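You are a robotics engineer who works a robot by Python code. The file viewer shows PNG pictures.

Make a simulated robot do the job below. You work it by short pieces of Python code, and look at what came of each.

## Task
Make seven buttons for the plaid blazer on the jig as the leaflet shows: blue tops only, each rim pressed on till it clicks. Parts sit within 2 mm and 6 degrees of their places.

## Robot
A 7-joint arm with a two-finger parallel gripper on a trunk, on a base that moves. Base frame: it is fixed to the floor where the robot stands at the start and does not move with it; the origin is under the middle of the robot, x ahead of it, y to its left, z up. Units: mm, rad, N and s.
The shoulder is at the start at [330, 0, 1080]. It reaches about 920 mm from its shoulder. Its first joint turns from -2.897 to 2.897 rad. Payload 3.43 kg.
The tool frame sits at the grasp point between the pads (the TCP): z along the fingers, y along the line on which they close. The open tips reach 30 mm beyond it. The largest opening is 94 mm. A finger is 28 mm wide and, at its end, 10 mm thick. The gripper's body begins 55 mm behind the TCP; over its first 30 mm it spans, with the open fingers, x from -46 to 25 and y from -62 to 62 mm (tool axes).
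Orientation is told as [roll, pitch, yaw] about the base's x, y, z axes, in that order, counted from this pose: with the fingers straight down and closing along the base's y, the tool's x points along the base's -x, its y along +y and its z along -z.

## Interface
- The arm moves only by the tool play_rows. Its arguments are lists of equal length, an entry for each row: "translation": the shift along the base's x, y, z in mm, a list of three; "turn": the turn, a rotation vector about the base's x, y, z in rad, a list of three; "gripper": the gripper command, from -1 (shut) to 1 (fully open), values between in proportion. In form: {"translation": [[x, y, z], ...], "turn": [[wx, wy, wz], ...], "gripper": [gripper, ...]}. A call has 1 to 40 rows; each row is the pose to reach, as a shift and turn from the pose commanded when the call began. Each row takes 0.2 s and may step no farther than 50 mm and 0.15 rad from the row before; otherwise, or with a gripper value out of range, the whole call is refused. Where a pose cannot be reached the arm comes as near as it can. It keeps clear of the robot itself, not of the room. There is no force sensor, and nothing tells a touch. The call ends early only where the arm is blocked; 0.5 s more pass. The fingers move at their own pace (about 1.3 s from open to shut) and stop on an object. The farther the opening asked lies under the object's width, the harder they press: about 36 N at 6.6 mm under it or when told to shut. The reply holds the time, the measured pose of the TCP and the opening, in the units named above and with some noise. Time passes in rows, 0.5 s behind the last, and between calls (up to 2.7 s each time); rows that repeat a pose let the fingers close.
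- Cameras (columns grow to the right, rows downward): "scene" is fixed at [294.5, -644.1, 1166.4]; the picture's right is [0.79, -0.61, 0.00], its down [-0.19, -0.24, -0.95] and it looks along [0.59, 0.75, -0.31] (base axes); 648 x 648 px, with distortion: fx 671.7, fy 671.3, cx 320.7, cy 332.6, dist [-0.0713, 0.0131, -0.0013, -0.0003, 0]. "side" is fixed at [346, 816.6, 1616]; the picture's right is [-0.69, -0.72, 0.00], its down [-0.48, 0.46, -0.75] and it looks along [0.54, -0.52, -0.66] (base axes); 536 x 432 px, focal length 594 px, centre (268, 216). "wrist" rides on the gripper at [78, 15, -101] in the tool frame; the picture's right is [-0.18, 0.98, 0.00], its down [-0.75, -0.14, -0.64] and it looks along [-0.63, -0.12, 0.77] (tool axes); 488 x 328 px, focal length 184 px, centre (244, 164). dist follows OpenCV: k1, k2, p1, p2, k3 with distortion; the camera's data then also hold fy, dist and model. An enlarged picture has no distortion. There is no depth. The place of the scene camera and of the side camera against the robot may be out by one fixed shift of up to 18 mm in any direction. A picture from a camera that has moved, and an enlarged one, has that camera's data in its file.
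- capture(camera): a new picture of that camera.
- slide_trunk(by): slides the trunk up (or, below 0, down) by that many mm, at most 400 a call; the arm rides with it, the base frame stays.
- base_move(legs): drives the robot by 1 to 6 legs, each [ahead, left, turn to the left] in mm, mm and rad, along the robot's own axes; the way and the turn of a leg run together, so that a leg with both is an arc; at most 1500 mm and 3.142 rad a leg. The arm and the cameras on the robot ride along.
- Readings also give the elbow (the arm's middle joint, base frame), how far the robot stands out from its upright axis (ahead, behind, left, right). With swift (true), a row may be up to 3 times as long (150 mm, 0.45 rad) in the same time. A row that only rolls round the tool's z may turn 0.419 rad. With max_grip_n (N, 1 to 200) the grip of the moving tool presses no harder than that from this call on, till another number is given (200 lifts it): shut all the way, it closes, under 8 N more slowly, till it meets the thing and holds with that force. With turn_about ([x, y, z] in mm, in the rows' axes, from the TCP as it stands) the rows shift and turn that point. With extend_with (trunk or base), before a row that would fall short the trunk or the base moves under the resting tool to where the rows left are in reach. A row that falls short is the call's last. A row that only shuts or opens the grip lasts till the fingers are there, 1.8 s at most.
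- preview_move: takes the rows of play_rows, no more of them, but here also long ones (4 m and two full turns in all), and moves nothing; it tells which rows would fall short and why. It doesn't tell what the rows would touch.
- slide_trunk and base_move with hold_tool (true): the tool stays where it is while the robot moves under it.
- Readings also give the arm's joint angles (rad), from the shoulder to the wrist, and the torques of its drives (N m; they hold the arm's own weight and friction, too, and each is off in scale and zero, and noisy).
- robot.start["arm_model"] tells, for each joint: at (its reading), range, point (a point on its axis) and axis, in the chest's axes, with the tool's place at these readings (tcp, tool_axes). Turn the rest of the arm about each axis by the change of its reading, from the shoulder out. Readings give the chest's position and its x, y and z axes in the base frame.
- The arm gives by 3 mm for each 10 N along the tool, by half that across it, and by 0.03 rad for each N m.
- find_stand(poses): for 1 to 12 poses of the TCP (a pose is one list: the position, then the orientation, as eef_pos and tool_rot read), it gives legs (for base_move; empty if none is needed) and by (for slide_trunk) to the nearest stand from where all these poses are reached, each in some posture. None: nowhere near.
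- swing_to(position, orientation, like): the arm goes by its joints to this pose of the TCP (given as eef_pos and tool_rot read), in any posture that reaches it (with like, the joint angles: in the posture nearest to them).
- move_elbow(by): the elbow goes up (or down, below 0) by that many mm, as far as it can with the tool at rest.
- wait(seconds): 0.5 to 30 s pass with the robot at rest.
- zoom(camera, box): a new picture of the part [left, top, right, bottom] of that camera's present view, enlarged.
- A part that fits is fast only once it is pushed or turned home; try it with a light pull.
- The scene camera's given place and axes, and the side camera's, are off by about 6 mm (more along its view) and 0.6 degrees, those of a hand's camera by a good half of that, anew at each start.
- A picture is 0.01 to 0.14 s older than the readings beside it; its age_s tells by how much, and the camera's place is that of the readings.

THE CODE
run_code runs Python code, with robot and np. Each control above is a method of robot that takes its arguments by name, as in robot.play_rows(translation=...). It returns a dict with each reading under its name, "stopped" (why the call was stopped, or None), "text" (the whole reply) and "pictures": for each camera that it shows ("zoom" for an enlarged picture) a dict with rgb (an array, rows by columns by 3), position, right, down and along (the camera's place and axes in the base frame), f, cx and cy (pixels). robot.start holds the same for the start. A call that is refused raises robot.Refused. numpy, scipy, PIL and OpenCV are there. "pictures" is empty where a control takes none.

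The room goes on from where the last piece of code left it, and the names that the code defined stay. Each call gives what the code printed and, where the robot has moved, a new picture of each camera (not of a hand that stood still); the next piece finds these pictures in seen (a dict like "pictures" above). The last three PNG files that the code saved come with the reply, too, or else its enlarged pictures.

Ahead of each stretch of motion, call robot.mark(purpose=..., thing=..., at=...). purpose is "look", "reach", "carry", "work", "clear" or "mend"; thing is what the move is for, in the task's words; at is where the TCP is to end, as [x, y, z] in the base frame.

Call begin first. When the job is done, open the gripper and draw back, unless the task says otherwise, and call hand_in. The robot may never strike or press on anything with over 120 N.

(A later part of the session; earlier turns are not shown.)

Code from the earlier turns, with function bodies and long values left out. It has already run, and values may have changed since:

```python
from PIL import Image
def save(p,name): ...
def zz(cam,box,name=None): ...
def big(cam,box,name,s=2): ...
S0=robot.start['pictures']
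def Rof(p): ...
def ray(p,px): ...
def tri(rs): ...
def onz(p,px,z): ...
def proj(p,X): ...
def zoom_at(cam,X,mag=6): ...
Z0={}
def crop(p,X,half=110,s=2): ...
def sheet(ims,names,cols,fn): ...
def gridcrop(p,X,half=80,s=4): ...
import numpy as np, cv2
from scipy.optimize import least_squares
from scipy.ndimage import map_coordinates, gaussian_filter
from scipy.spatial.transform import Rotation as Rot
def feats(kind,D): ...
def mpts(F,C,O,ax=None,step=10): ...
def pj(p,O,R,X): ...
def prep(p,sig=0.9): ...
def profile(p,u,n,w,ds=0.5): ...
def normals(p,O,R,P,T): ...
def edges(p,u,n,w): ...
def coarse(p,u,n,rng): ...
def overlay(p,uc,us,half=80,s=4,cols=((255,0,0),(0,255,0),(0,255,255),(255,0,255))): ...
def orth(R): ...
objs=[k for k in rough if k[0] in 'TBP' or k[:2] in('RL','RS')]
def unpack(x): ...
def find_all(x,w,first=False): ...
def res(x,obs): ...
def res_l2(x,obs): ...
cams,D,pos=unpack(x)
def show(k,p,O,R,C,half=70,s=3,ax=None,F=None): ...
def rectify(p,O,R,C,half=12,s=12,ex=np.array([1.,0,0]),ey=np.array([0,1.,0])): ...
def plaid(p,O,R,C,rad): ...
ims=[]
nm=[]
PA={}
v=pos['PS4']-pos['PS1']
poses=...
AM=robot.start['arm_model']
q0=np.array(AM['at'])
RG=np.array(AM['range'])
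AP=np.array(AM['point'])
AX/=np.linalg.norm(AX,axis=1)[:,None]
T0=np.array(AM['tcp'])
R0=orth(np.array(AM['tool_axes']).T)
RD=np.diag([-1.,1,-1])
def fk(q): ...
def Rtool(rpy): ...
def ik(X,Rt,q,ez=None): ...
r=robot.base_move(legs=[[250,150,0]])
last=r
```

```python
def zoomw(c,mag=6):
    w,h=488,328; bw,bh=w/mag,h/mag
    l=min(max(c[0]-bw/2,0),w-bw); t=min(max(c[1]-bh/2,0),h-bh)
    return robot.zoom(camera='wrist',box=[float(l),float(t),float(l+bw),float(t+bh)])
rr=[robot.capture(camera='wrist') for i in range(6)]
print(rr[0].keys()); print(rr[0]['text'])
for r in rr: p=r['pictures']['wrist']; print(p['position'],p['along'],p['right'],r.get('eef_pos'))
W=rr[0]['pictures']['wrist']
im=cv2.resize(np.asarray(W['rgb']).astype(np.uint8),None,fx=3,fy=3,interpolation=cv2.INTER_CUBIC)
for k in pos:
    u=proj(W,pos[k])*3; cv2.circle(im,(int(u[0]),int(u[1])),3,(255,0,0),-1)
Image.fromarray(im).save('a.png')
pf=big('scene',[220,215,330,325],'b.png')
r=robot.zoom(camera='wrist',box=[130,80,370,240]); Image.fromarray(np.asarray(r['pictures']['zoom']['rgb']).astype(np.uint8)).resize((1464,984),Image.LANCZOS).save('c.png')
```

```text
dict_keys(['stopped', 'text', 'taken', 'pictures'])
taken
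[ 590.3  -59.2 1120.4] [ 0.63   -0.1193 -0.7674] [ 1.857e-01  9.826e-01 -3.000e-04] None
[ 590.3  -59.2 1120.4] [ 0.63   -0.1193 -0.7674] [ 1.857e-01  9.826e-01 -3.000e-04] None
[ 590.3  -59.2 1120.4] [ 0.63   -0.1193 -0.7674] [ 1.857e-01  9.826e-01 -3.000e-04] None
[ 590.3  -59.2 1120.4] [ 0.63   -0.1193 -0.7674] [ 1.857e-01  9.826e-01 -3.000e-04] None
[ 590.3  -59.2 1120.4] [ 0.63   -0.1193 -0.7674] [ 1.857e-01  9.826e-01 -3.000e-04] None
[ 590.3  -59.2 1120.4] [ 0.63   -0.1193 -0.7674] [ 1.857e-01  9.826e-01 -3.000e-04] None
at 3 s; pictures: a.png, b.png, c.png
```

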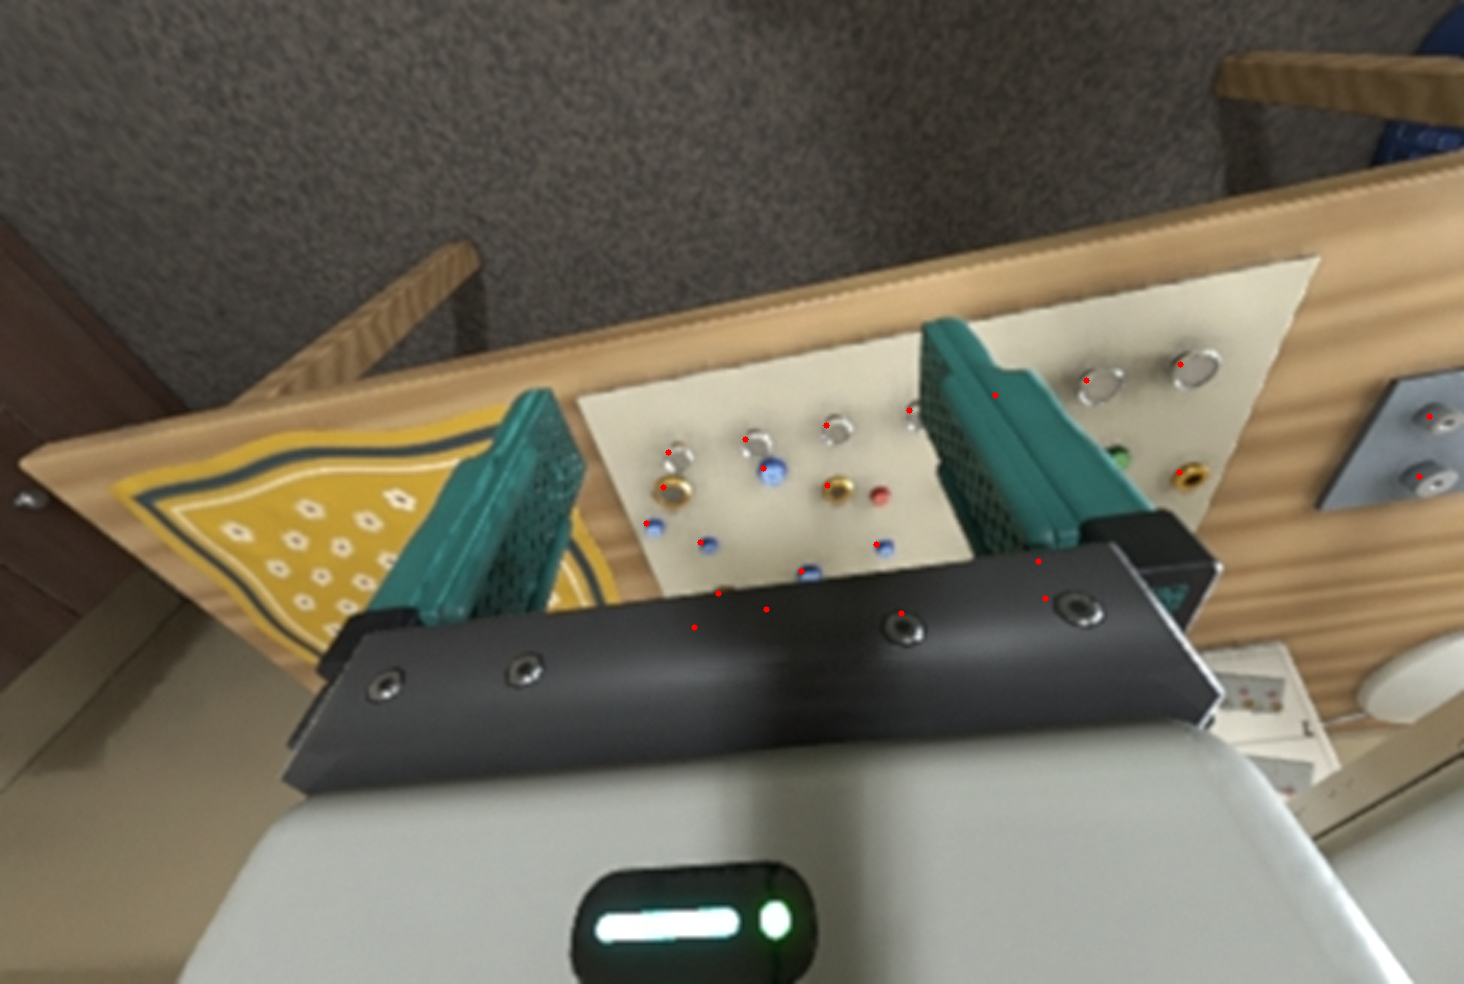

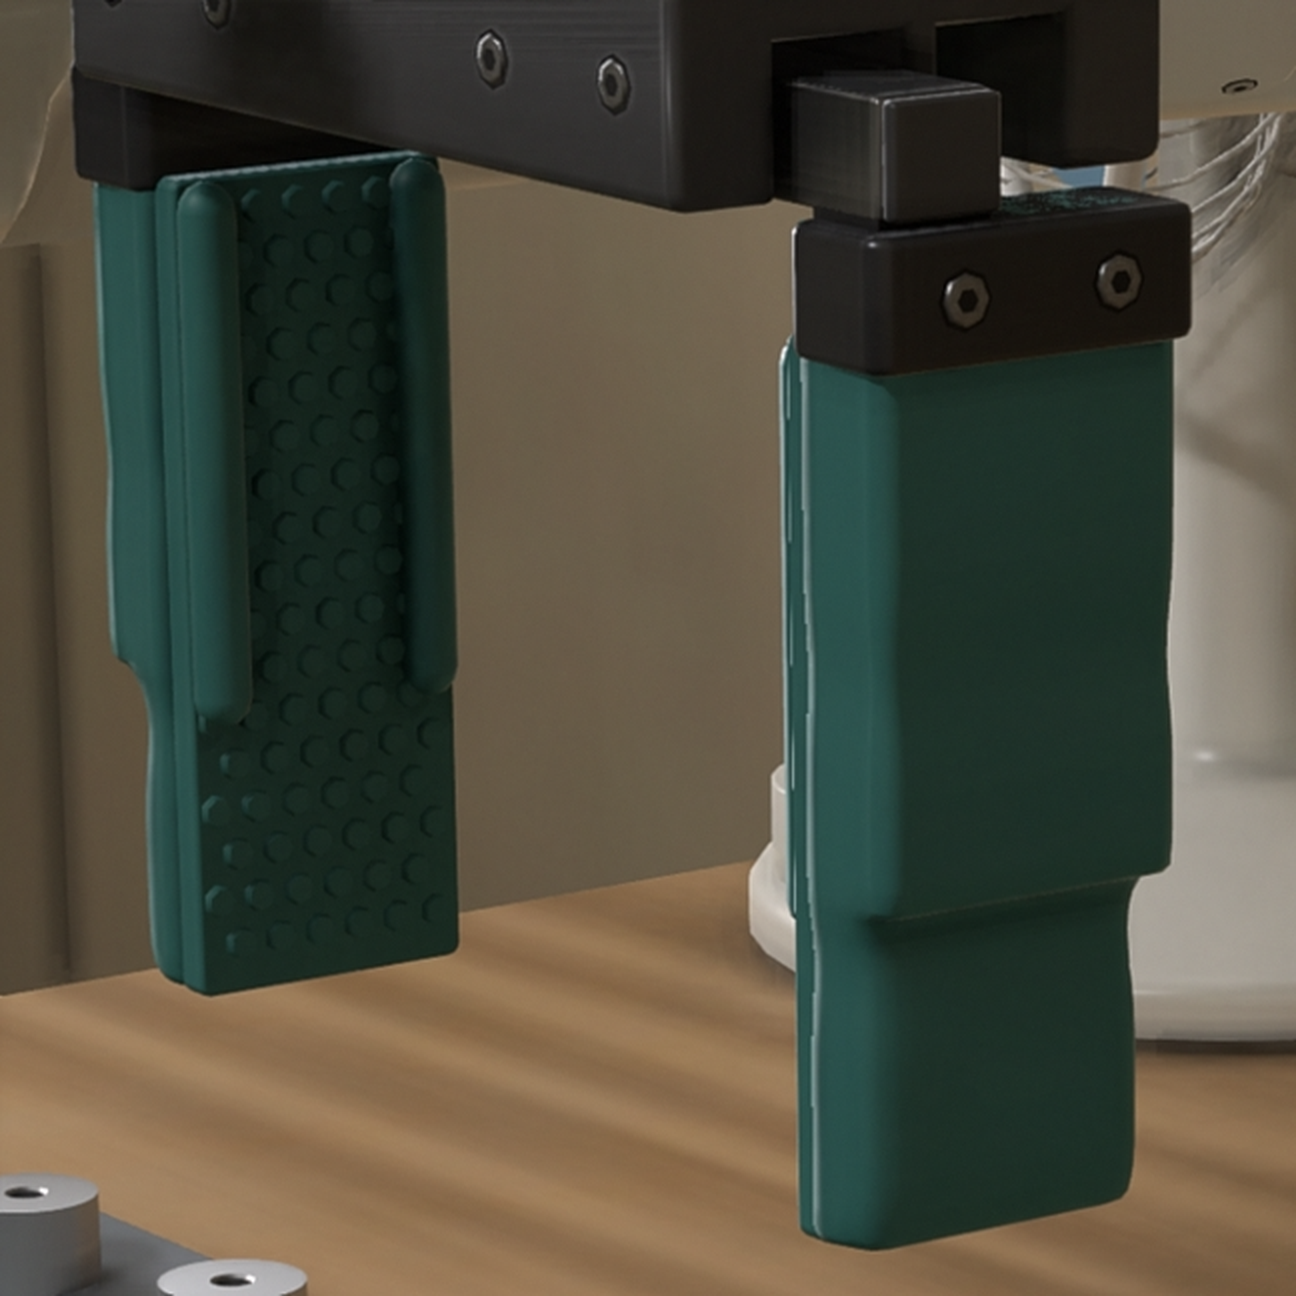

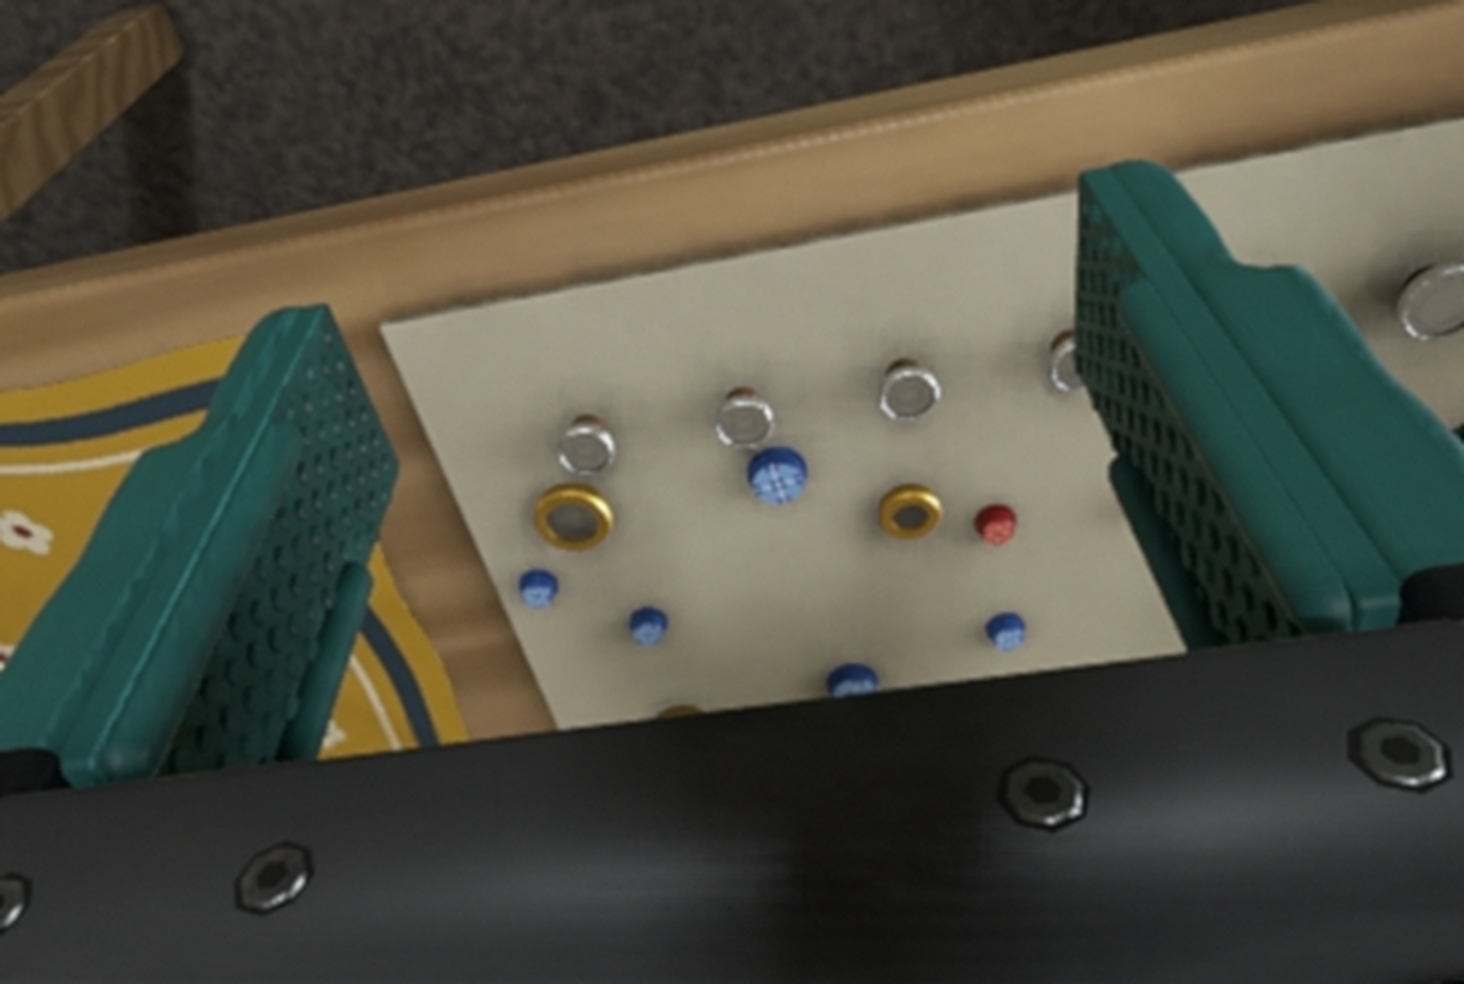

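```python
for p in (seen['wrist'],last['pictures'].get('wrist'),W,r['pictures']['zoom']):
    if p: print(p['position'],p['along'],p['right'],p['down'],p['f'],p['cx'],p['cy'])
print({k:v for k,v in last.items() if k not in('text','pictures')})
pv=robot.preview_move(translation=[[0,0,0]],turn=[[0,0,0]],gripper=[1]); print({k:v for k,v in pv.items() if k not in('pictures',)})
def campose(p): return np.array(p['position'],float),orth(Rof(p))
for rd,p in ((robot.start,S0['wrist']),(last,W)):
    Rt=Rtool(rd['tool_rot']); O,R=campose(p); print(Rt.T@(O-rd['eef_pos']),(R@Rt).round(4))
ZW={}
for k in ['BS4','BS3','BS2','BL1','BL2','RL3','RS4','RS1','TL1','TS1','TS2','TS3','PS4','PL3']:
    ZW[k]=zoomw(proj(W,pos[k]+[0,10,0]))['pictures']['zoom']
sheet([np.asarray(ZW[k]['rgb']).astype(np.uint8) for k in ['BS3','BL1','RS1','TS1','PS4','RL3']],['BS3','BL1','RS1','TS1','PS4','RL3'],3,'a.png')
```

```text
[ 590.3  -59.2 1120.4] [ 0.63   -0.1193 -0.7674] [ 1.857e-01  9.826e-01 -3.000e-04] [ 0.754  -0.1423  0.6412] 184.2 244.0 164.0
[ 590.3  -59.2 1120.4] [ 0.63   -0.1193 -0.7674] [ 1.857e-01  9.826e-01 -3.000e-04] [ 0.754  -0.1423  0.6412] 184.2 244.0 164.0
[ 590.3  -59.2 1120.4] [ 0.63   -0.1193 -0.7674] [ 1.857e-01  9.826e-01 -3.000e-04] [ 0.754  -0.1423  0.6412] 374.6 231.8 172.1
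{'stopped': None, 'time': 2.5, 'eef_pos': [669.1, -75.8, 1020.7], 'tool_rot': [0.001, 0.003, -0.001], 'gripper_width': 94.1, 'joint angles': [0.195, 1.539, 1.037, 2.354, -1.944, -1.962, -2.616], 'joint torques': [0.04, 22.91, -6.81, -1.44, -1.33, -0.12, 0.09], 'elbow': [942.1, 48.1, 1089.5], 'trunk travel left (down, up)': [-275.0, 335.0], 'robot x, y, heading': [252.1, 151.8, -0.002], 'stands out': [764.0, 450.0, 318.0, 336.0], 'chest position': [584.5, 152.1, 1079.0], 'chest axes': [[1.0, -0.0017, -0.0004], [0.0017, 1.0, 0.0], [0.0004, 0.0, 1.0]]}
{'stopped': None, 'text': 'every row is in reach', 'every row is in reach': ''}
[  78.48452159   15.8786058  -100.2057371 ] [[-1.865e-01  9.825e-01  4.000e-04]
 [-7.528e-01 -1.426e-01 -6.426e-01]
 [-6.312e-01 -1.202e-01  7.662e-01]]
[ 79.11530547  16.62064654 -99.4465311 ] [[-1.847e-01  9.828e-01  7.000e-04]
 [-7.523e-01 -1.409e-01 -6.436e-01]
 [-6.324e-01 -1.194e-01  7.654e-01]]
at 3 s; pictures: scene, wrist, side, a.png
```

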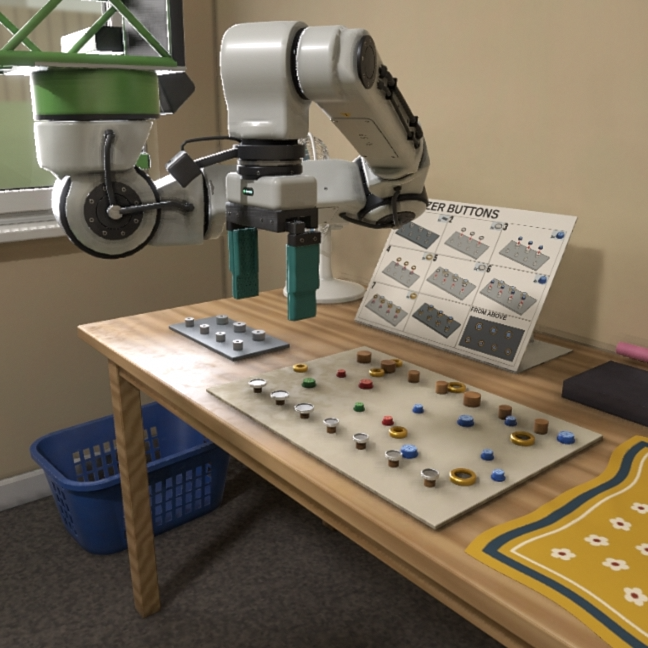

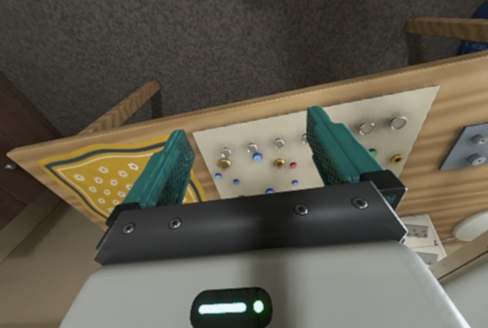

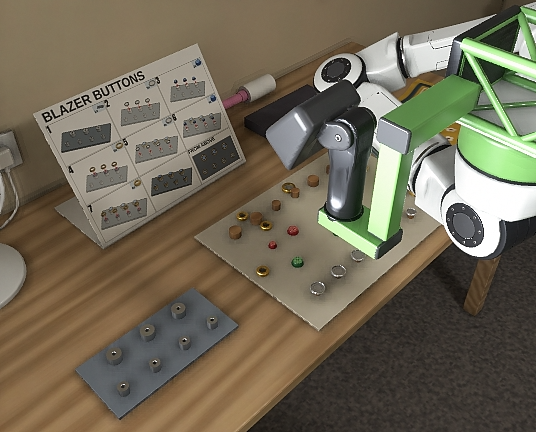

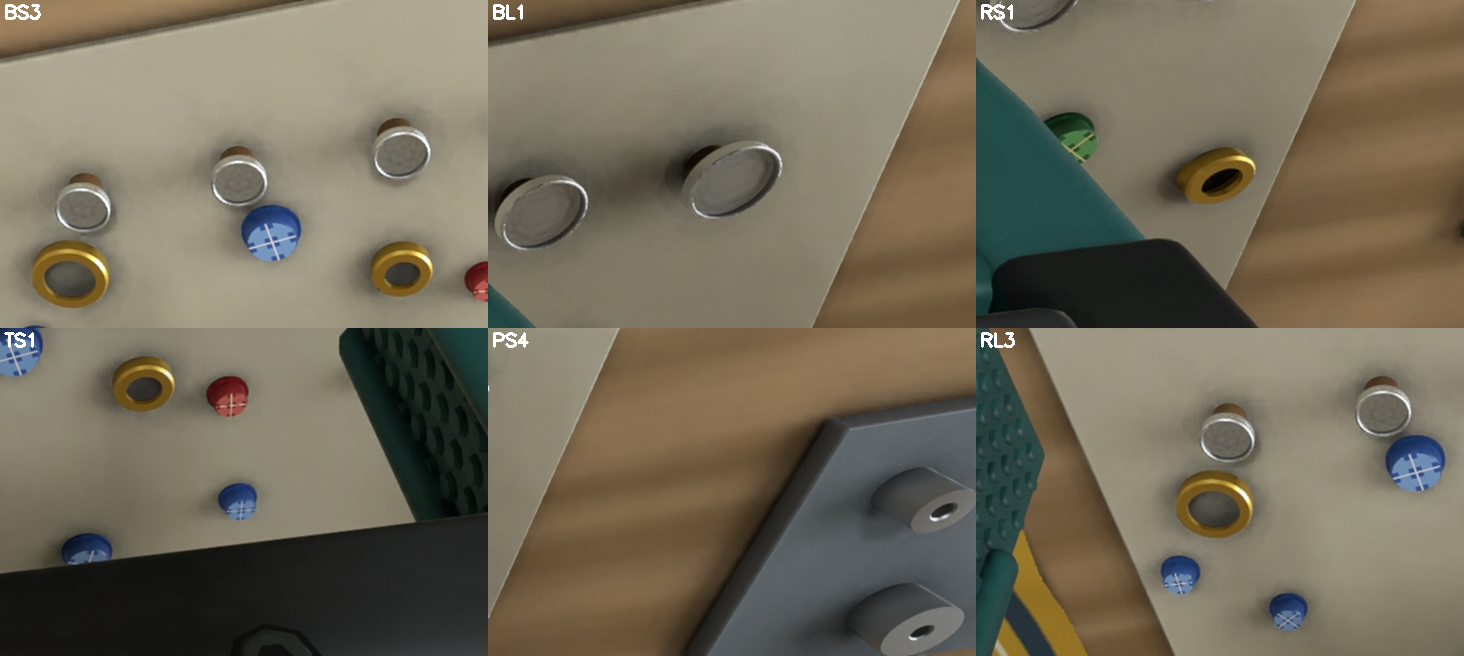

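```python
def rob(d): return np.sign(d)*np.sqrt(2*np.log1p(d*d/2))
def pnp(views,O0,R0,P=None,sp=10,sr=10,ws=(5,3,2),rng=14,verbose=True):
    # views: list of (key,pic); returns camera pose in table frame
    P=P or pos
    def cam(x): return O0+x[:3],R0@Rot.from_rotvec(x[3:]*1e-3).as_matrix().T
    x=np.zeros(6)
    for it,w in enumerate(ws):
        O,R=cam(x); ob=[]
        for k,p in views:
            X,T,I=mpts(feats(k,D),P[k],O); u,n=normals(p,O,R,X,T)
            if it==0 and rng: u=u+coarse(p,u,n,rng)
            e,wt=edges(p,u,n,w); ob.append((p,X,e,n,wt))
        def f(x):
            O,R=cam(x); r=[]
            for p,X,e,n,wt in ob:
                d=((pj(p,O,R,X)-e)*n).sum(1)
                r.append(wt*0.5*(rob(d/0.4) if it else rob(d/3)))
            return np.concatenate(r+[x/np.array([sp]*3+[sr]*3)])
        s=least_squares(f,x); x=s.x
    if verbose: print('pnp',x.round(2),'cost/pt',round(s.cost/len(s.fun),3))
    return cam(x)
O,R=campose(W)
O1,R1=pnp(list(ZW.items()),O+[0,-10,0],R,rng=22)
print(O1-O)
ks=list(ZW)
sheet([show(k,ZW[k],O1,R1,pos[k],60,3) for k in ks[:10]+ks[-2:]],ks[:10]+ks[-2:],4,'a.png')
Rt=Rtool(last['tool_rot']); E=np.array(last['eef_pos'])
FZ=[zoomw(proj(W,E+Rt@np.array([0,sy*49,30])))['pictures']['zoom'] for sy in (-1,1)]
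ims=[]
for p,sy in zip(FZ,(-1,1)):
    ims.append(cv2.resize(np.asarray(p['rgb']).astype(np.uint8),None,fx=2,fy=2,interpolation=cv2.INTER_CUBIC))
    for sx in (-14,14):
        u=proj(p,E+Rt@np.array([sx,sy*47,30]))*2; cv2.circle(ims[-1],(int(u[0]),int(u[1])),3,(255,0,0),-1); print(u)
sheet(ims,['-y','+y'],2,'b.png')
```

```text
pnp [-2.4   2.85 -7.37  0.78  2.63 -0.44] cost/pt 0.091
[-2.4018982  -7.15101944 -7.37424407]
[585.3473687 474.947456 ]
[435.75828863 153.30891825]
[455.52500908 507.79013769]
[459.3690492  134.67193897]
at 3 s; pictures: a.png, b.png
```

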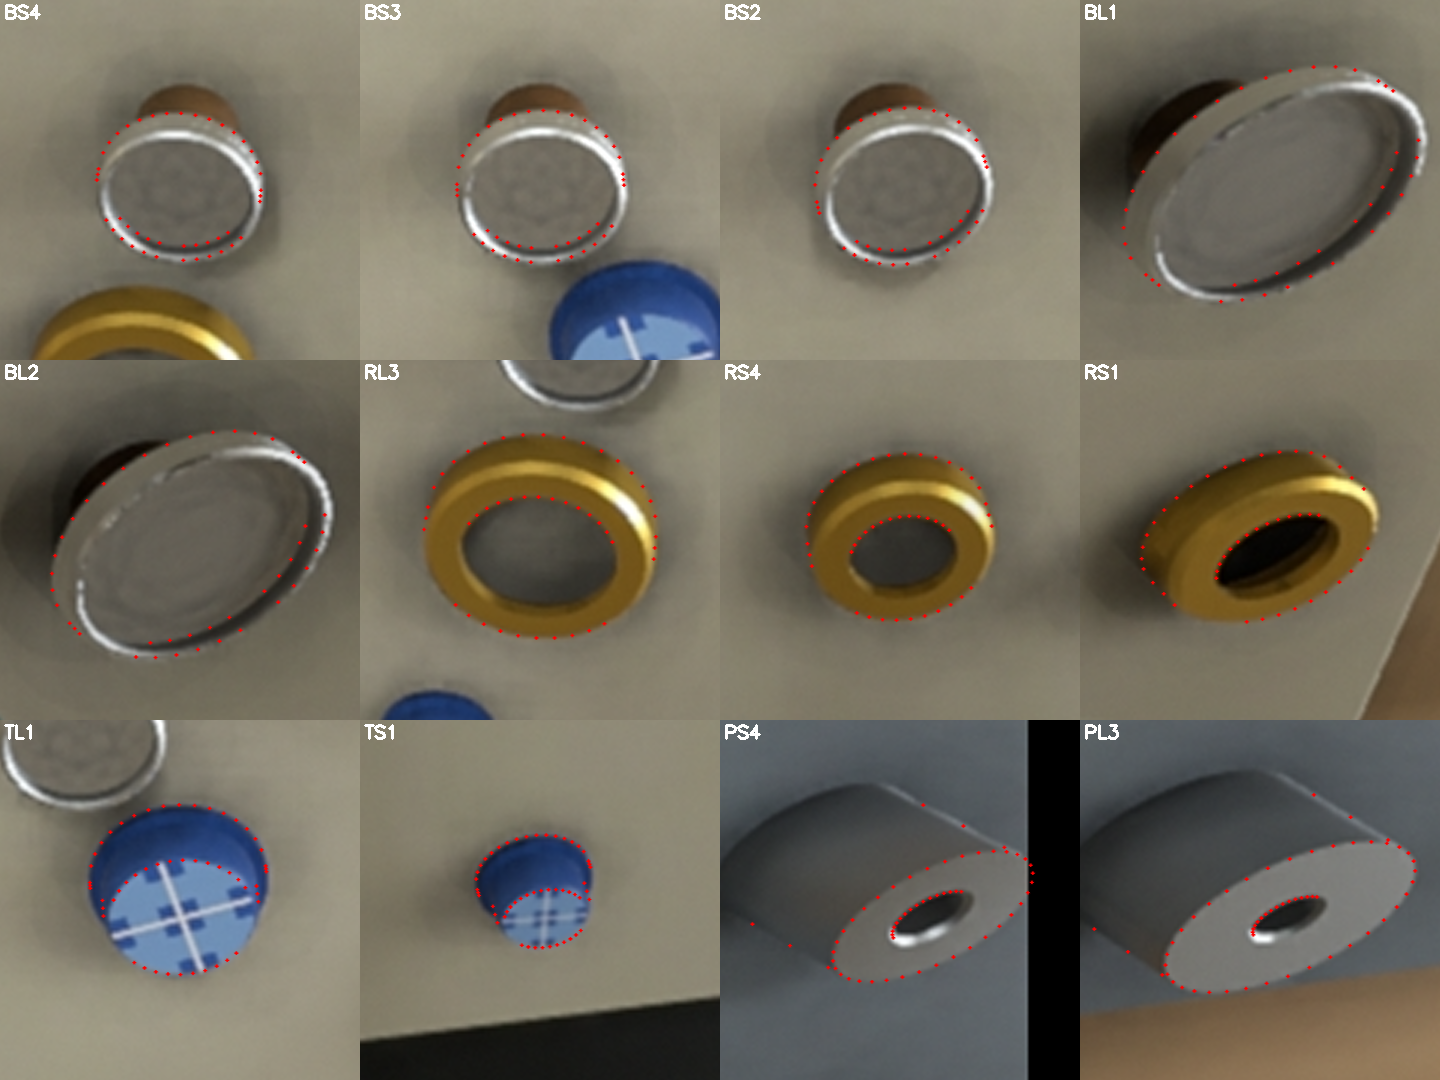

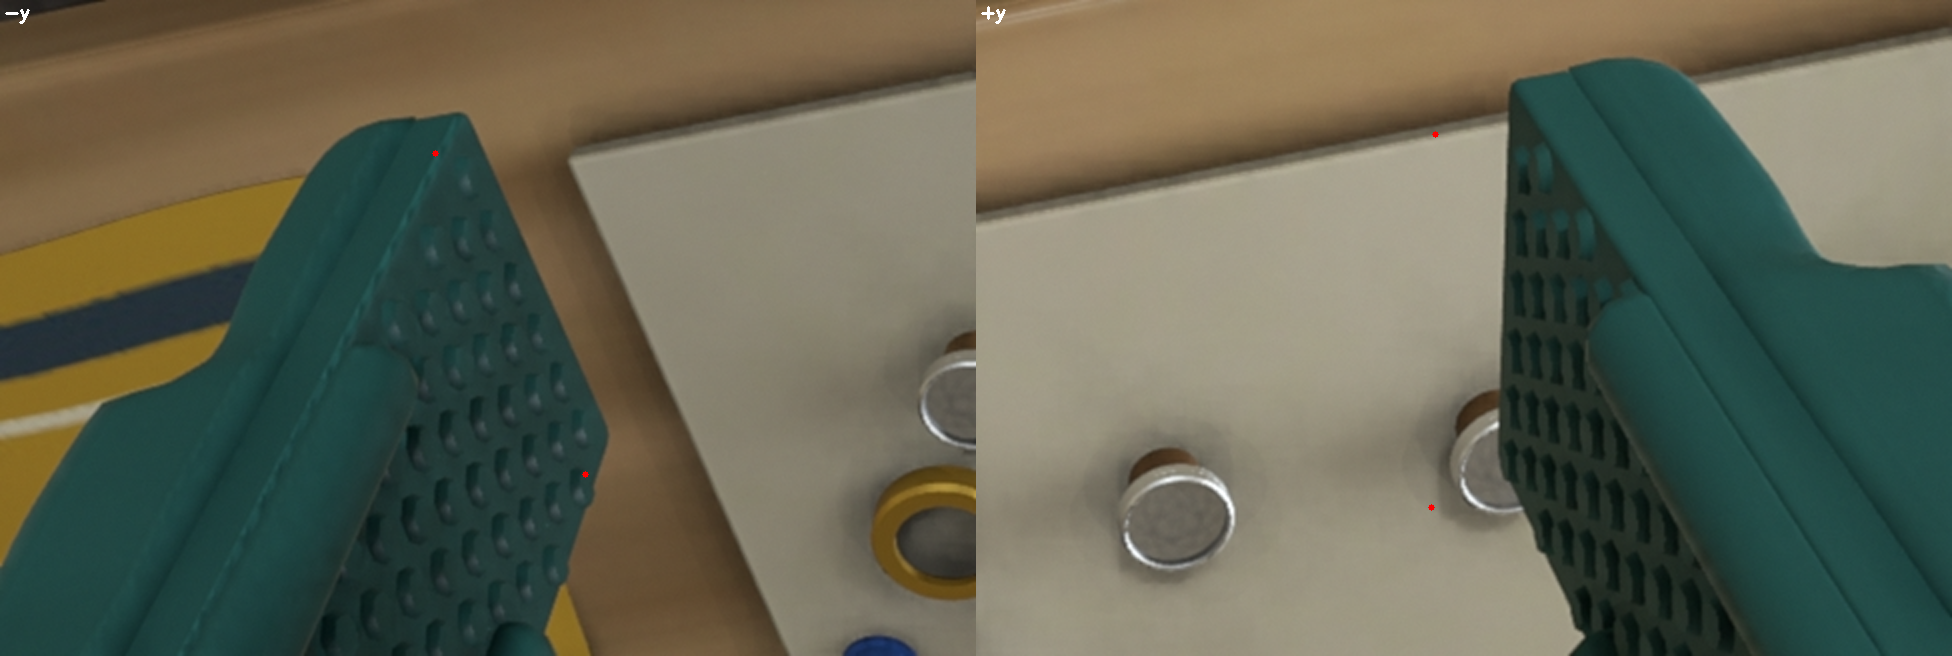

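```python
def ray2(p,O,R,px):
    d=R.T@np.array([(px[0]-p['cx'])/p['f'],(px[1]-p['cy'])/p['f'],1]); return O,d/np.linalg.norm(d)
cw={(-1,1):(463.5/2,111.5/2),(-1,-1):(611.5/2,433.5/2),(1,1):(535.5/2,80.5/2),(1,-1):(522.5/2,455.5/2)}
cs={(1,1):(205.5/2,997.5/2),(1,-1):(459.5/2,951.5/2),(-1,1):(800.5/2,1229.5/2)}
for k in cs:
    X,e=tri([ray2(FZ[(k[0]+1)//2],O1,R1,cw[k]),ray2(pf,*cams['scene'],cs[k])]); print(k,X.round(2),e,(X-E).round(2))
# tool pose in wrist camera
Rct0=orth(R@Rtool([0.0005,0.0012,-0.001]))   # tool->camera
def f(x):
    Rct=Rct0@Rot.from_rotvec(x[3:6]*1e-3).as_matrix(); r=[]
    for (sy,sx),px in cw.items():
        Xc=Rct@(np.array([sx*x[7],sy*x[6],30])-x[:3]); p=FZ[(sy+1)//2]
        r+=[(p['f']*Xc[0]/Xc[2]+p['cx']-px[0])/0.7,(p['f']*Xc[1]/Xc[2]+p['cy']-px[1])/0.7]
        if (sy,sx) in cs:
            r+=list((pj(pf,*cams['scene'],O1+R1.T@Xc*1.008)-cs[sy,sx])/3)
    return np.r_[r,x[3:6]/5,(x[7]-14)/0.2,(x[:3]-[78.5,16,-100.5])/4]
s=least_squares(f,[78.5,16,-100.5,0,0,0,48,14]); print(s.x.round(2),s.fun.round(1))
```

```text
(1, 1) [650.37 -30.61 981.09] [0.32, 0.32] [-18.73  45.19 -39.61]
(1, -1) [677.8  -30.83 981.28] [0.26, 0.26] [  8.7   44.97 -39.42]
(-1, 1) [ 649.94 -127.27  981.64] [0.32, 0.32] [-19.16 -51.47 -39.06]
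[ 76.79  12.69 -99.94   0.81   4.4   -0.48  47.9   13.74] [ 0.9 -0.3  1.3 -0.1 -0.8  0.3 -0.1 -0.7  0.8 -0.9  0.2  0.3  0.9 -0.4
  0.2  0.9 -0.1 -1.3 -0.4 -0.8  0.1]
at 3 s; pictures: none, as the robot has not moved
```

```python
HE_t=s.x[:3].copy(); HE_R=Rct0@Rot.from_rotvec(s.x[3:6]*1e-3).as_matrix()   # camera place in tool; tool->camera
cmd={'p':np.array([669.0,-75.9,1020.6]),'R':Rtool([0,0,-0.0017]),'w':94.}
LOG=[]
def gv(w): return float(np.clip(w/47.-1,-1,1))
def bez(ctrl,n=400):
    from scipy.special import comb
    ctrl=np.array(ctrl,float); m=len(ctrl)-1; t=np.linspace(0,1,n)[:,None]
    return sum(comb(m,i)*t**i*(1-t)**(m-i)*ctrl[i] for i in range(m+1))
def rounded(pts,rad):
    pts=[np.array(p,float) for p in pts]; out=[pts[0][None]]
    for i in range(1,len(pts)-1):
        a,b,c=pts[i-1:i+2]; la,lc=np.linalg.norm(b-a),np.linalg.norm(c-b); r=rad[i-1]
        ra=min(r[0],la*(1 if i==1 else .5)); rc=min(r[1],lc*(1 if i==len(pts)-2 else .5))
        p0=b+(a-b)/la*ra; p1=b+(c-b)/lc*rc
        out+=[np.linspace(out[-1][-1],p0,60),bez([p0,b,p1],100)]
    out.append(np.linspace(out[-1][-1],pts[-1],60)); return np.vstack(out)
def timed(path,vmax=44,acc=14,v0=3,v1=2,nmin=1):
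    s=np.r_[0,np.cumsum(np.linalg.norm(np.diff(path,axis=0),axis=1))]; L=s[-1]
    g=np.linspace(0,L,600); v=np.minimum(vmax,np.minimum(np.sqrt(v0**2+2*acc*g),np.sqrt(v1**2+2*acc*(L-g))))
    t=np.r_[0,np.cumsum(np.diff(g)/(0.5*(v[1:]+v[:-1])))]; n=max(nmin,int(np.ceil(t[-1])))
    si=np.interp(np.arange(1,n+1)/n*t[-1],t,g)
    return np.stack([np.interp(si,s,path[:,j]) for j in range(3)],1),si/max(L,1e-9)
def smooth(u): u=np.clip(u,0,1); return u*u*(3-2*u)
def seg(path,R0_,R1_,w0,w1,turn=(0.05,0.95),wr=(0.0,0.6),**kw):
    rv=Rot.from_matrix(R1_@R0_.T).as_rotvec(); nmin=kw.pop('nmin',1)
    while True:
        P,u=timed(path,nmin=nmin,**kw); n=len(P); tt=np.arange(1,n+1)/n
        a=smooth((tt-turn[0])/(turn[1]-turn[0]))
        if np.abs(np.diff(np.r_[0,a])).max()*np.linalg.norm(rv)<0.14: break
        nmin=n+1
    return [(P[i],Rot.from_rotvec(rv*a[i]).as_matrix()@R0_,w1 if tt[i]>=wr[0] else w0) for i in range(n)]
def args(rows):
    return dict(translation=[[float(v) for v in p-cmd['p']] for p,R,w in rows],turn=[[float(v) for v in Rot.from_matrix(R@cmd['R'].T).as_rotvec()] for p,R,w in rows],gripper=[gv(w) for p,R,w in rows])
def play(rows,**kw):
    global last
    r=robot.play_rows(**args(rows),**kw); last=r
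    cmd['p'],cmd['R'],cmd['w']=np.array(rows[-1][0]),rows[-1][1],rows[-1][2]
    LOG.append((cmd['p'].copy(),cmd['R'].copy(),{k:v for k,v in r.items() if k not in('pictures','text')}))
    er=Rot.from_matrix(Rtool(r['tool_rot'])@cmd['R'].T).as_rotvec()
    print('t',r['time'],'rows',len(rows),'eef',r['eef_pos'],'err',(np.array(r['eef_pos'])-cmd['p']).round(1),'rot err',(er*1e3).round(),'w',r['gripper_width'],'stopped',r['stopped'],'q',r['joint angles'],'trunk',r['trunk travel left (down, up)'])
    if r['stopped']: print(r['text']); raise RuntimeError('stopped')
    return r
def mark(purpose,thing,at): robot.mark(purpose=purpose,thing=thing,at=[round(float(v),1) for v in at])
tgt=np.array([831,219.5,830.])
rows=seg(bez([cmd['p'],[820,-60,990],[850,200,920],tgt]),cmd['R'],Rtool([0,0,1.02]),94,42)
print(len(rows)); print(robot.preview_move(**args(rows))['text'])
```

```text
13
every row is in reach
at 3 s; pictures: scene, wrist, side
```

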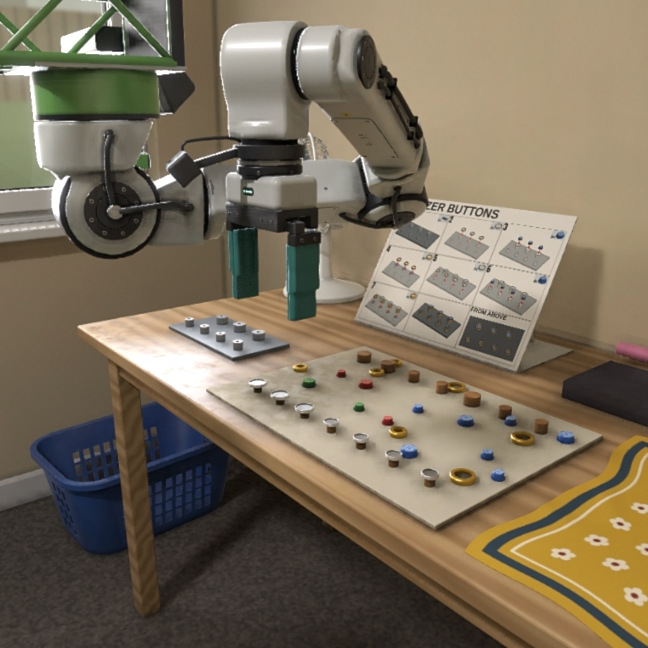

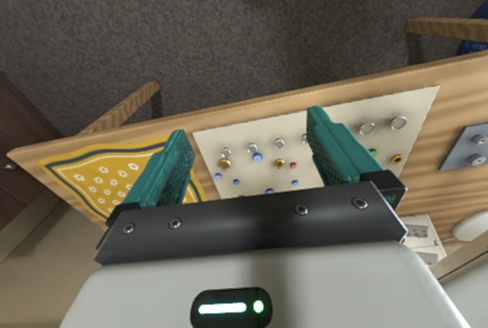

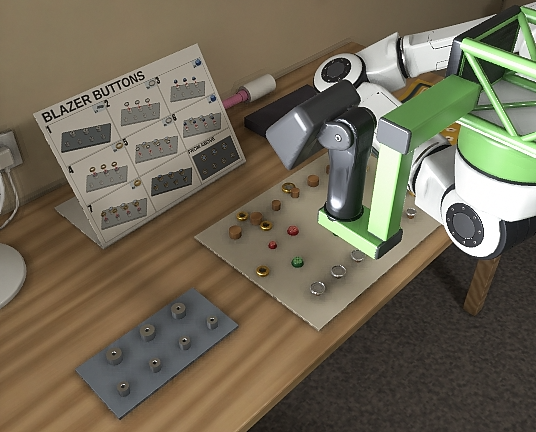

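```python
mark('reach','first large button back',tgt)
r=play(rows)
```

```text
t 4.4 rows 13 eef [797.2, 34.6, 965.3] err [ -33.8 -184.9  135.3] rot err [  -4.    1. -603.] w 42.5 stopped stopped in row 8: the arm was blocked (arm near the robot's body); the commanded pose is now the measured one q [-0.641, 1.635, 1.285, 2.421, -1.833, -1.705, -2.229] trunk [-274.0, 336.0]
time: 4.4
eef_pos: [797.2, 34.6, 965.3]
tool_rot: [-0.002, 0.003, 0.417]
gripper_width: 42.5
joint angles: [-0.641, 1.635, 1.285, 2.421, -1.833, -1.705, -2.229]
joint torques: [0.12, 21.76, -7.47, -0.79, -1.54, -0.25, 0.16]
elbow: [900.8, 343.9, 1115.1]
joints allow a turn about the tool's z of: [5.236, -0.698]
trunk travel left (down, up): [-274.0, 336.0]
robot x, y, heading: [251.8, 151.9, -0.002]
stands out: [720.0, 450.0, 318.0, 321.0]
chest position: [584.1, 152.6, 1079.4]
chest axes: [[1.0, -0.0011, -0.0002], [0.0011, 1.0, -0.0002], [0.0002, 0.0002, 1.0]]
stopped in row 8: the arm was blocked (arm near the robot's body); the commanded pose is now the measured one
Traceback (most recent call last):
  File "code19", line 3, in <module>
    r=play(rows)
  File "code18", line 42, in play
    if r['stopped']: print(r['text']); raise RuntimeError('stopped')
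                                       ^^^^^^^^^^^^^^^^^^^^^^^^^^^^^
RuntimeError: stopped
at 4 s; pictures: scene, wrist, side
```

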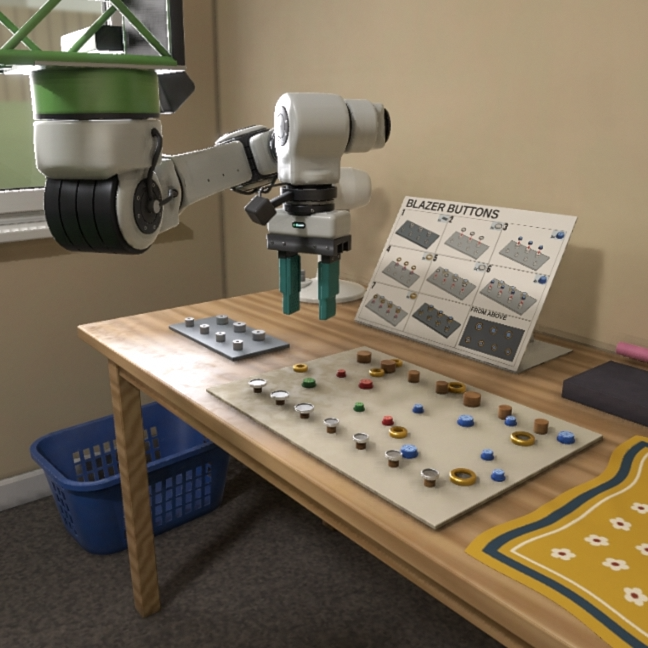

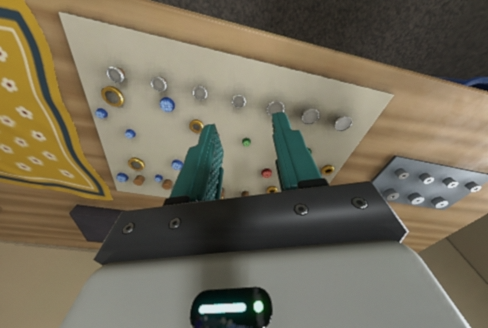

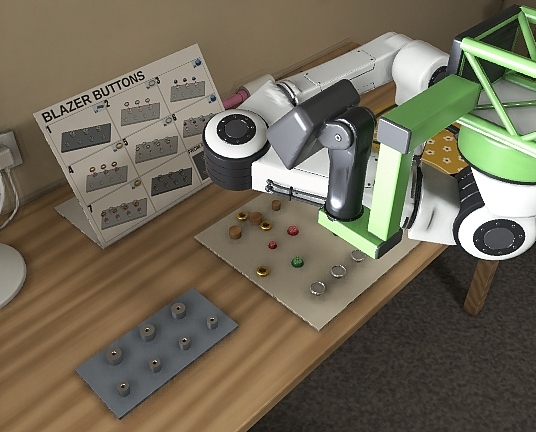

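```python
p1=zz('scene',[20,0,300,280],'a.png'); p2=zz('side',[190,0,536,280],'b.png')
print(r['text'] if 'time' in r else last['text'])
```

```text
time: 4.4
eef_pos: [797.2, 34.6, 965.3]
tool_rot: [-0.002, 0.003, 0.417]
gripper_width: 42.5
joint angles: [-0.641, 1.635, 1.285, 2.421, -1.833, -1.705, -2.229]
joint torques: [0.12, 21.76, -7.47, -0.79, -1.54, -0.25, 0.16]
elbow: [900.8, 343.9, 1115.1]
joints allow a turn about the tool's z of: [5.236, -0.698]
trunk travel left (down, up): [-274.0, 336.0]
robot x, y, heading: [251.8, 151.9, -0.002]
stands out: [720.0, 450.0, 318.0, 321.0]
chest position: [584.1, 152.6, 1079.4]
chest axes: [[1.0, -0.0011, -0.0002], [0.0011, 1.0, -0.0002], [0.0002, 0.0002, 1.0]]
stopped in row 8: the arm was blocked (arm near the robot's body); the commanded pose is now the measured one
at 4 s; pictures: a.png, b.png
```

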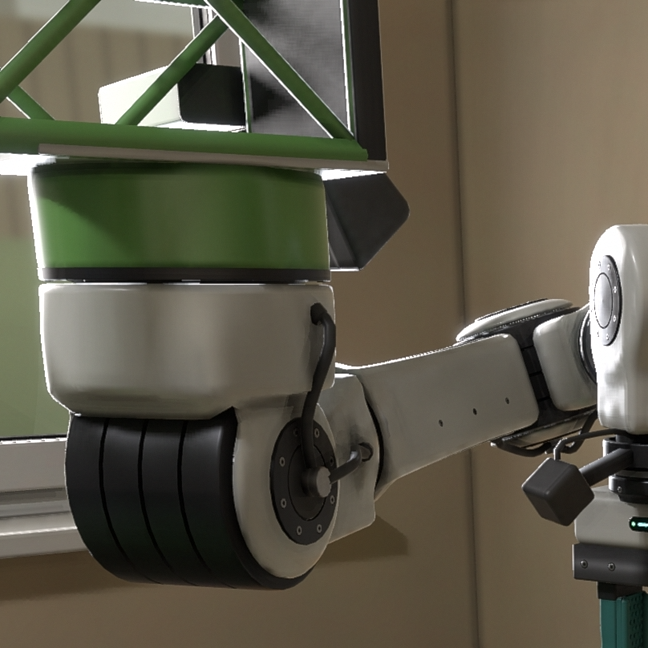

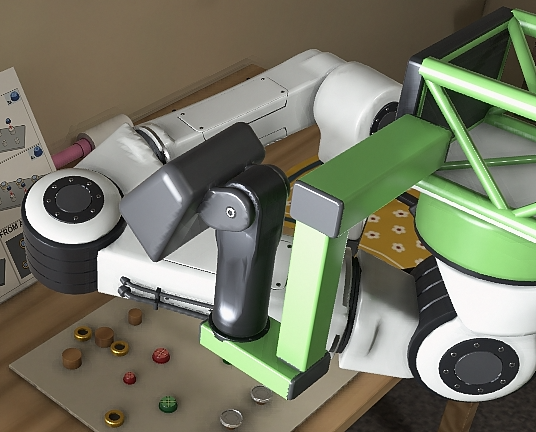

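```python
sh=np.array(last['chest position']); dF=np.array([5,3,9.])
def r_s(px): return ray2(p1,*cams['scene'],px)
def r_d(px): return ray2(p2,*cams['side'],px)
X,e=tri([r_s((140,100)),r_d((315,205))]); print('cap',(X+dF-sh).round(),e)
o,d=r_d((305,398)); t=np.linalg.lstsq(d[:2,None],(X-o)[:2],rcond=None)[0][0]; B=o+t*d; print('post bottom',(B+dF-sh).round())
for px in [(200,345),(228,362),(290,399),(330,365)]:
    o,d=r_d(px); print(px,(o+d*(B[2]-o[2])/d[2]+dF-sh).round())
X,e=tri([r_s((408,212)),r_d((123,207))]); print('nose',(X+dF-sh).round(),e)
X,e=tri([r_s((360,268)),r_d((155,260))]); print('chin',(X+dF-sh).round(),e)
def jac(q):
    p,R,pts=fk(q); J=np.zeros((6,7))
    for i in range(7):
        dq=q.copy(); dq[i]+=1e-5; p2_,R2,_=fk(dq); J[:3,i]=(p2_-p)/1e-5; J[3:,i]=Rot.from_matrix(R2@R.T).as_rotvec()/1e-5*300
    return J
def track(q,poses,sub=3,Wt=np.ones(7)):
    q=np.array(q,float); out=[]
    for X,Rt in poses:
        p,R,_=fk(q); rv=Rot.from_matrix(Rt@R.T).as_rotvec()
        for j in list(range(1,sub+1))+[sub]:
            Xj=p+(X-p)*j/sub; Rj=Rot.from_rotvec(rv*j/sub).as_matrix()@R
            pp,RR,_=fk(q); e=np.r_[Xj-pp,300*Rot.from_matrix(Rj@RR.T).as_rotvec()]
            q=q+Wt*(np.linalg.pinv(jac(q)*Wt)@e)
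        out.append(q.copy())
    return np.array(out)
Q=track(q0,[(p-sh,R) for p,R,w in rows])
for (p,R,w),q in zip(rows,Q): print(p.round(),q.round(2),(fk(q)[2][3]).round())
print(fk(np.array(last['joint angles']))[0]+sh,fk(np.array(last['joint angles']))[2][3])
```

```text
cap [ 53. 210. 205.] [3.12, 3.12]
post bottom [ 37. 201.  20.]
(200, 345) [139. 215.  20.]
(228, 362) [108. 214.  20.]
(290, 399) [ 45. 211.  20.]
(330, 365) [ 46. 155.  20.]
nose [230. 221. 136.] [14.05, 14.05]
chin [192. 222. 101.] [12.26, 12.26]
[ 678.  -75. 1019.] [ 0.17  1.52  1.04  2.35 -1.93 -1.98 -2.58] [361. -94.   1.]
[ 699.  -69. 1014.] [ 0.1   1.49  1.03  2.34 -1.91 -2.01 -2.53] [366. -69. -12.]
[ 729.  -54. 1004.] [-0.02  1.43  1.03  2.35 -1.87 -2.05 -2.47] [370. -26. -32.]
[760. -27. 991.] [-0.16  1.37  1.03  2.37 -1.83 -2.09 -2.42] [367.  26. -56.]
[783.   5. 977.] [-0.31  1.3   1.03  2.39 -1.79 -2.13 -2.39] [355.  79. -80.]
[802.  40. 962.] [-0.46  1.23  1.04  2.41 -1.74 -2.17 -2.36] [ 333.  130. -105.]
[816.  76. 945.] [-0.62  1.16  1.05  2.43 -1.68 -2.22 -2.31] [ 301.  176. -130.]
[826. 113. 927.] [-0.79  1.09  1.07  2.44 -1.6  -2.25 -2.24] [ 261.  215. -156.]
[833. 149. 906.] [-0.96  1.01  1.1   2.44 -1.51 -2.28 -2.14] [ 213.  246. -182.]
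[836. 183. 881.] [-1.14  0.94  1.15  2.43 -1.39 -2.29 -2.  ] [ 160.  267. -205.]
[835. 207. 856.] [-1.29  0.89  1.23  2.43 -1.29 -2.27 -1.89] [ 116.  275. -223.]
[833. 217. 838.] [-1.38  0.86  1.29  2.43 -1.22 -2.25 -1.83] [  89.  276. -234.]
[831. 220. 830.] [-1.42  0.85  1.32  2.43 -1.19 -2.24 -1.8 ] [  79.  276. -238.]
[797.26070082  35.27787953 964.0634912 ] [317.48772036 192.1417173   34.70512158]
at 4 s; pictures: none, as the robot has not moved
```

```python
def family(X,Rt,q,n=60,ds=0.05):
    q=track(q,[(X,Rt)],sub=25)[-1]; out=[q]
    for sg in (1,-1):
        qq=q.copy(); prev=None
        for i in range(n):
            N=np.linalg.svd(jac(qq))[2][-1]
            if prev is None: N=N*np.sign(N[2])*sg
            elif N@prev<0: N=-N
            prev=N; qq=track(qq+ds*N,[(X,Rt)],sub=1)[-1]
            if (qq<RG[:,0]).any() or (qq>RG[:,1]).any():
                if i>25 or len(out)>3: break
                continue
            out.append(qq)
    out=np.array(out); return out[np.argsort(out[:,2])]
BOX=[((35,155,20),(140,235,50)),((90,170,50),(140,240,150)),((120,165,100),(235,275,200))]
def clear(q):
    p,R,pts=fk(q); best=1e9
    for a,b in ((pts[1],pts[3]),(pts[3],pts[5])):
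        S=np.linspace(a,b,30)
        for lo,hi in BOX: best=min(best,np.linalg.norm(np.maximum(np.maximum(np.array(lo)-S,S-np.array(hi)),0),axis=1).min())
    return best
mid=RG.mean(1); hw=(RG[:,1]-RG[:,0])/2
qn=np.array(last['joint angles'])
def rep(F):
    c2=(((F-mid)/hw)**2).sum(1); c4=(((F-mid)/hw)**6).sum(1); m=(hw-np.abs(F-mid)).min(1)
    for nm,i in (('sq',c2.argmin()),('p6',c4.argmin()),('maxmin',m.argmax()),('top',len(F)-1)):
        print('     ',nm,F[i].round(2),fk(F[i])[2][3].round(),'clear',round(clear(F[i])))
print('now',clear(qn)); rep(family(np.array(last['eef_pos'])-sh,Rtool(last['tool_rot']),qn))
for dz in (150,230):
    for k,y,h in (('BL1',1.0,45),('PL3',1.0,45),('PS1',1.0,45),('TL3',0,25)):
        print(dz,k); rep(family(pos[k]+dF+[0,0,h]-sh-[0,0,dz],Rtool([0,0,y]),qn))
```

```text
now 60.264377692154895
      sq [-0.61  1.58  1.25  2.42 -1.82 -1.77 -2.25] [323. 185.  15.] clear 66
      p6 [-0.68  1.76  1.34  2.42 -1.87 -1.57 -2.18] [305. 200.  77.] clear 40
      maxmin [-0.59  1.52  1.22  2.42 -1.81 -1.84 -2.27] [328. 177.  -5.] clear 73
      top [-0.78  2.15  1.53  2.43 -2.01 -1.17 -1.99] [246. 191. 205.] clear 0
150 BL1
      sq [-1.56  1.1   1.99  2.23 -0.95 -1.56 -1.77] [  37.  323. -182.] clear 96
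      p6 [-1.45  1.26  2.07  2.22 -1.01 -1.4  -1.9 ] [  75.  341. -132.] clear 75
      maxmin [-1.27  1.48  2.2   2.21 -1.09 -1.14 -2.08] [138. 342. -56.] clear 45
      top [-0.82  1.83  2.56  2.21 -1.09 -0.64 -2.5 ] [266. 253.  67.] clear 17
150 PL3
      sq [-1.2   0.5   0.61  1.6  -0.31 -2.   -0.48] [  93.  183. -311.] clear 145
      p6 [-1.46  1.24  1.75  1.46 -1.26 -1.36 -1.07] [  74.  343. -126.] clear 73
      maxmin [-1.44  1.31  1.83  1.46 -1.33 -1.29 -1.09] [  82.  348. -106.] clear 64
      top [-1.12  1.78  2.56  1.48 -2.05 -0.65 -1.  ] [178. 324.  45.] clear 0
150 PS1
      sq [-0.86  0.58 -0.33  1.39  0.19 -1.94  0.21] [ 143.  185. -290.] clear 142
      p6 [-1.62  1.21  1.62  1.14 -1.26 -1.38 -0.56] [  21.  348. -132.] clear 78
      maxmin [-1.6   1.32  1.8   1.13 -1.43 -1.26 -0.59] [  27.  358. -100.] clear 66
      top [-1.37  1.69  2.56  1.17 -2.24 -0.77 -0.45] [ 95. 360.  14.] clear 11
150 TL3
      sq [ 0.46  0.69  0.07  1.07 -0.05 -1.77 -0.53] [ 237. -121. -261.] clear 160
      p6 [ 0.07  1.14  1.49  0.88 -1.19 -1.36 -0.97] [ 335.  -61. -151.] clear 160
      maxmin [ 0.09  1.27  1.78  0.86 -1.47 -1.22 -1.  ] [ 347.  -67. -117.] clear 160
      top [ 0.26  1.56  2.55  0.92 -2.3  -0.84 -0.89] [ 353. -114.  -34.] clear 160
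230 BL1
      sq [-1.58  1.02  2.14  2.06 -0.82 -1.41 -1.71] [  29.  306. -211.] clear 107
      p6 [-1.53  1.07  2.16  2.06 -0.84 -1.37 -1.76] [  43.  314. -197.] clear 101
      maxmin [-1.7   0.9   2.1   2.07 -0.75 -1.52 -1.58] [  -4.  282. -244.] clear 122
      top [-0.89  1.57  2.55  2.04 -0.98 -0.73 -2.41] [248. 276. -29.] clear 36
230 PL3
      sq [-0.64  0.33 -0.17  1.52  0.06 -1.85 -0.18] [ 120.   98. -339.] clear 156
      p6 [-1.45  1.03  1.68  1.32 -1.06 -1.35 -0.95] [  74.  309. -195.] clear 100
      maxmin [-1.43  1.11  1.79  1.31 -1.17 -1.26 -0.99] [  82.  321. -171.] clear 91
      top [-1.11  1.58  2.56  1.31 -1.96 -0.64 -1.  ] [184. 323. -29.] clear 34
230 PS1
      sq [-0.84  0.55 -0.39  1.21  0.2  -1.72  0.2 ] [ 138.  175. -298.] clear 144
      p6 [-1.56  1.03  1.51  0.96 -1.09 -1.32 -0.45] [  40.  320. -188.] clear 98
      maxmin [-1.54  1.16  1.76  0.95 -1.33 -1.19 -0.49] [  46.  336. -154.] clear 85
      top [-1.34  1.49  2.54  0.98 -2.18 -0.76 -0.41] [104. 353. -61.] clear 46
230 TL3
      sq [ 0.54  0.69 -0.1   0.84  0.06 -1.53 -0.47] [ 229. -133. -262.] clear 160
      p6 [ 0.19  0.97  1.22  0.62 -0.95 -1.28 -0.8 ] [ 301.  -95. -198.] clear 160
      maxmin [ 0.22  0.88  0.9   0.67 -0.67 -1.37 -0.75] [ 287.  -96. -218.] clear 160
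      top [ 0.31  1.34  2.54  0.64 -2.32 -0.84 -0.78] [ 330. -129. -115.] clear 160
at 4 s; pictures: none, as the robot has not moved
```

```python
mark('mend','arm clear of the head bracket, on the way to the first large back',last['eef_pos'])
r=robot.slide_trunk(by=230,hold_tool=True); last=r; print(r['text'])
print(clear(np.array(r['joint angles'])))
```

```text
time: 8.5
eef_pos: [796.6, 32.5, 964.9]
tool_rot: [-0.001, 0.003, 0.416]
gripper_width: 42.5
joint angles: [-0.698, 1.312, 1.923, 2.367, -1.141, -1.518, -2.145]
joint torques: [-0.39, 21.06, -7.5, 3.06, -1.52, -0.22, 0.0]
elbow: [880.3, 352.0, 1199.9]
trunk travel left (down, up): [-504.0, 106.0]
robot x, y, heading: [251.8, 151.7, -0.002]
stands out: [704.0, 450.0, 318.0, 320.0]
chest position: [582.8, 151.8, 1308.8]
chest axes: [[1.0, -0.0017, -0.0002], [0.0017, 1.0, -0.0001], [0.0002, 0.0001, 1.0]]
91.66081334855218
at 8 s; pictures: scene, wrist, side
```

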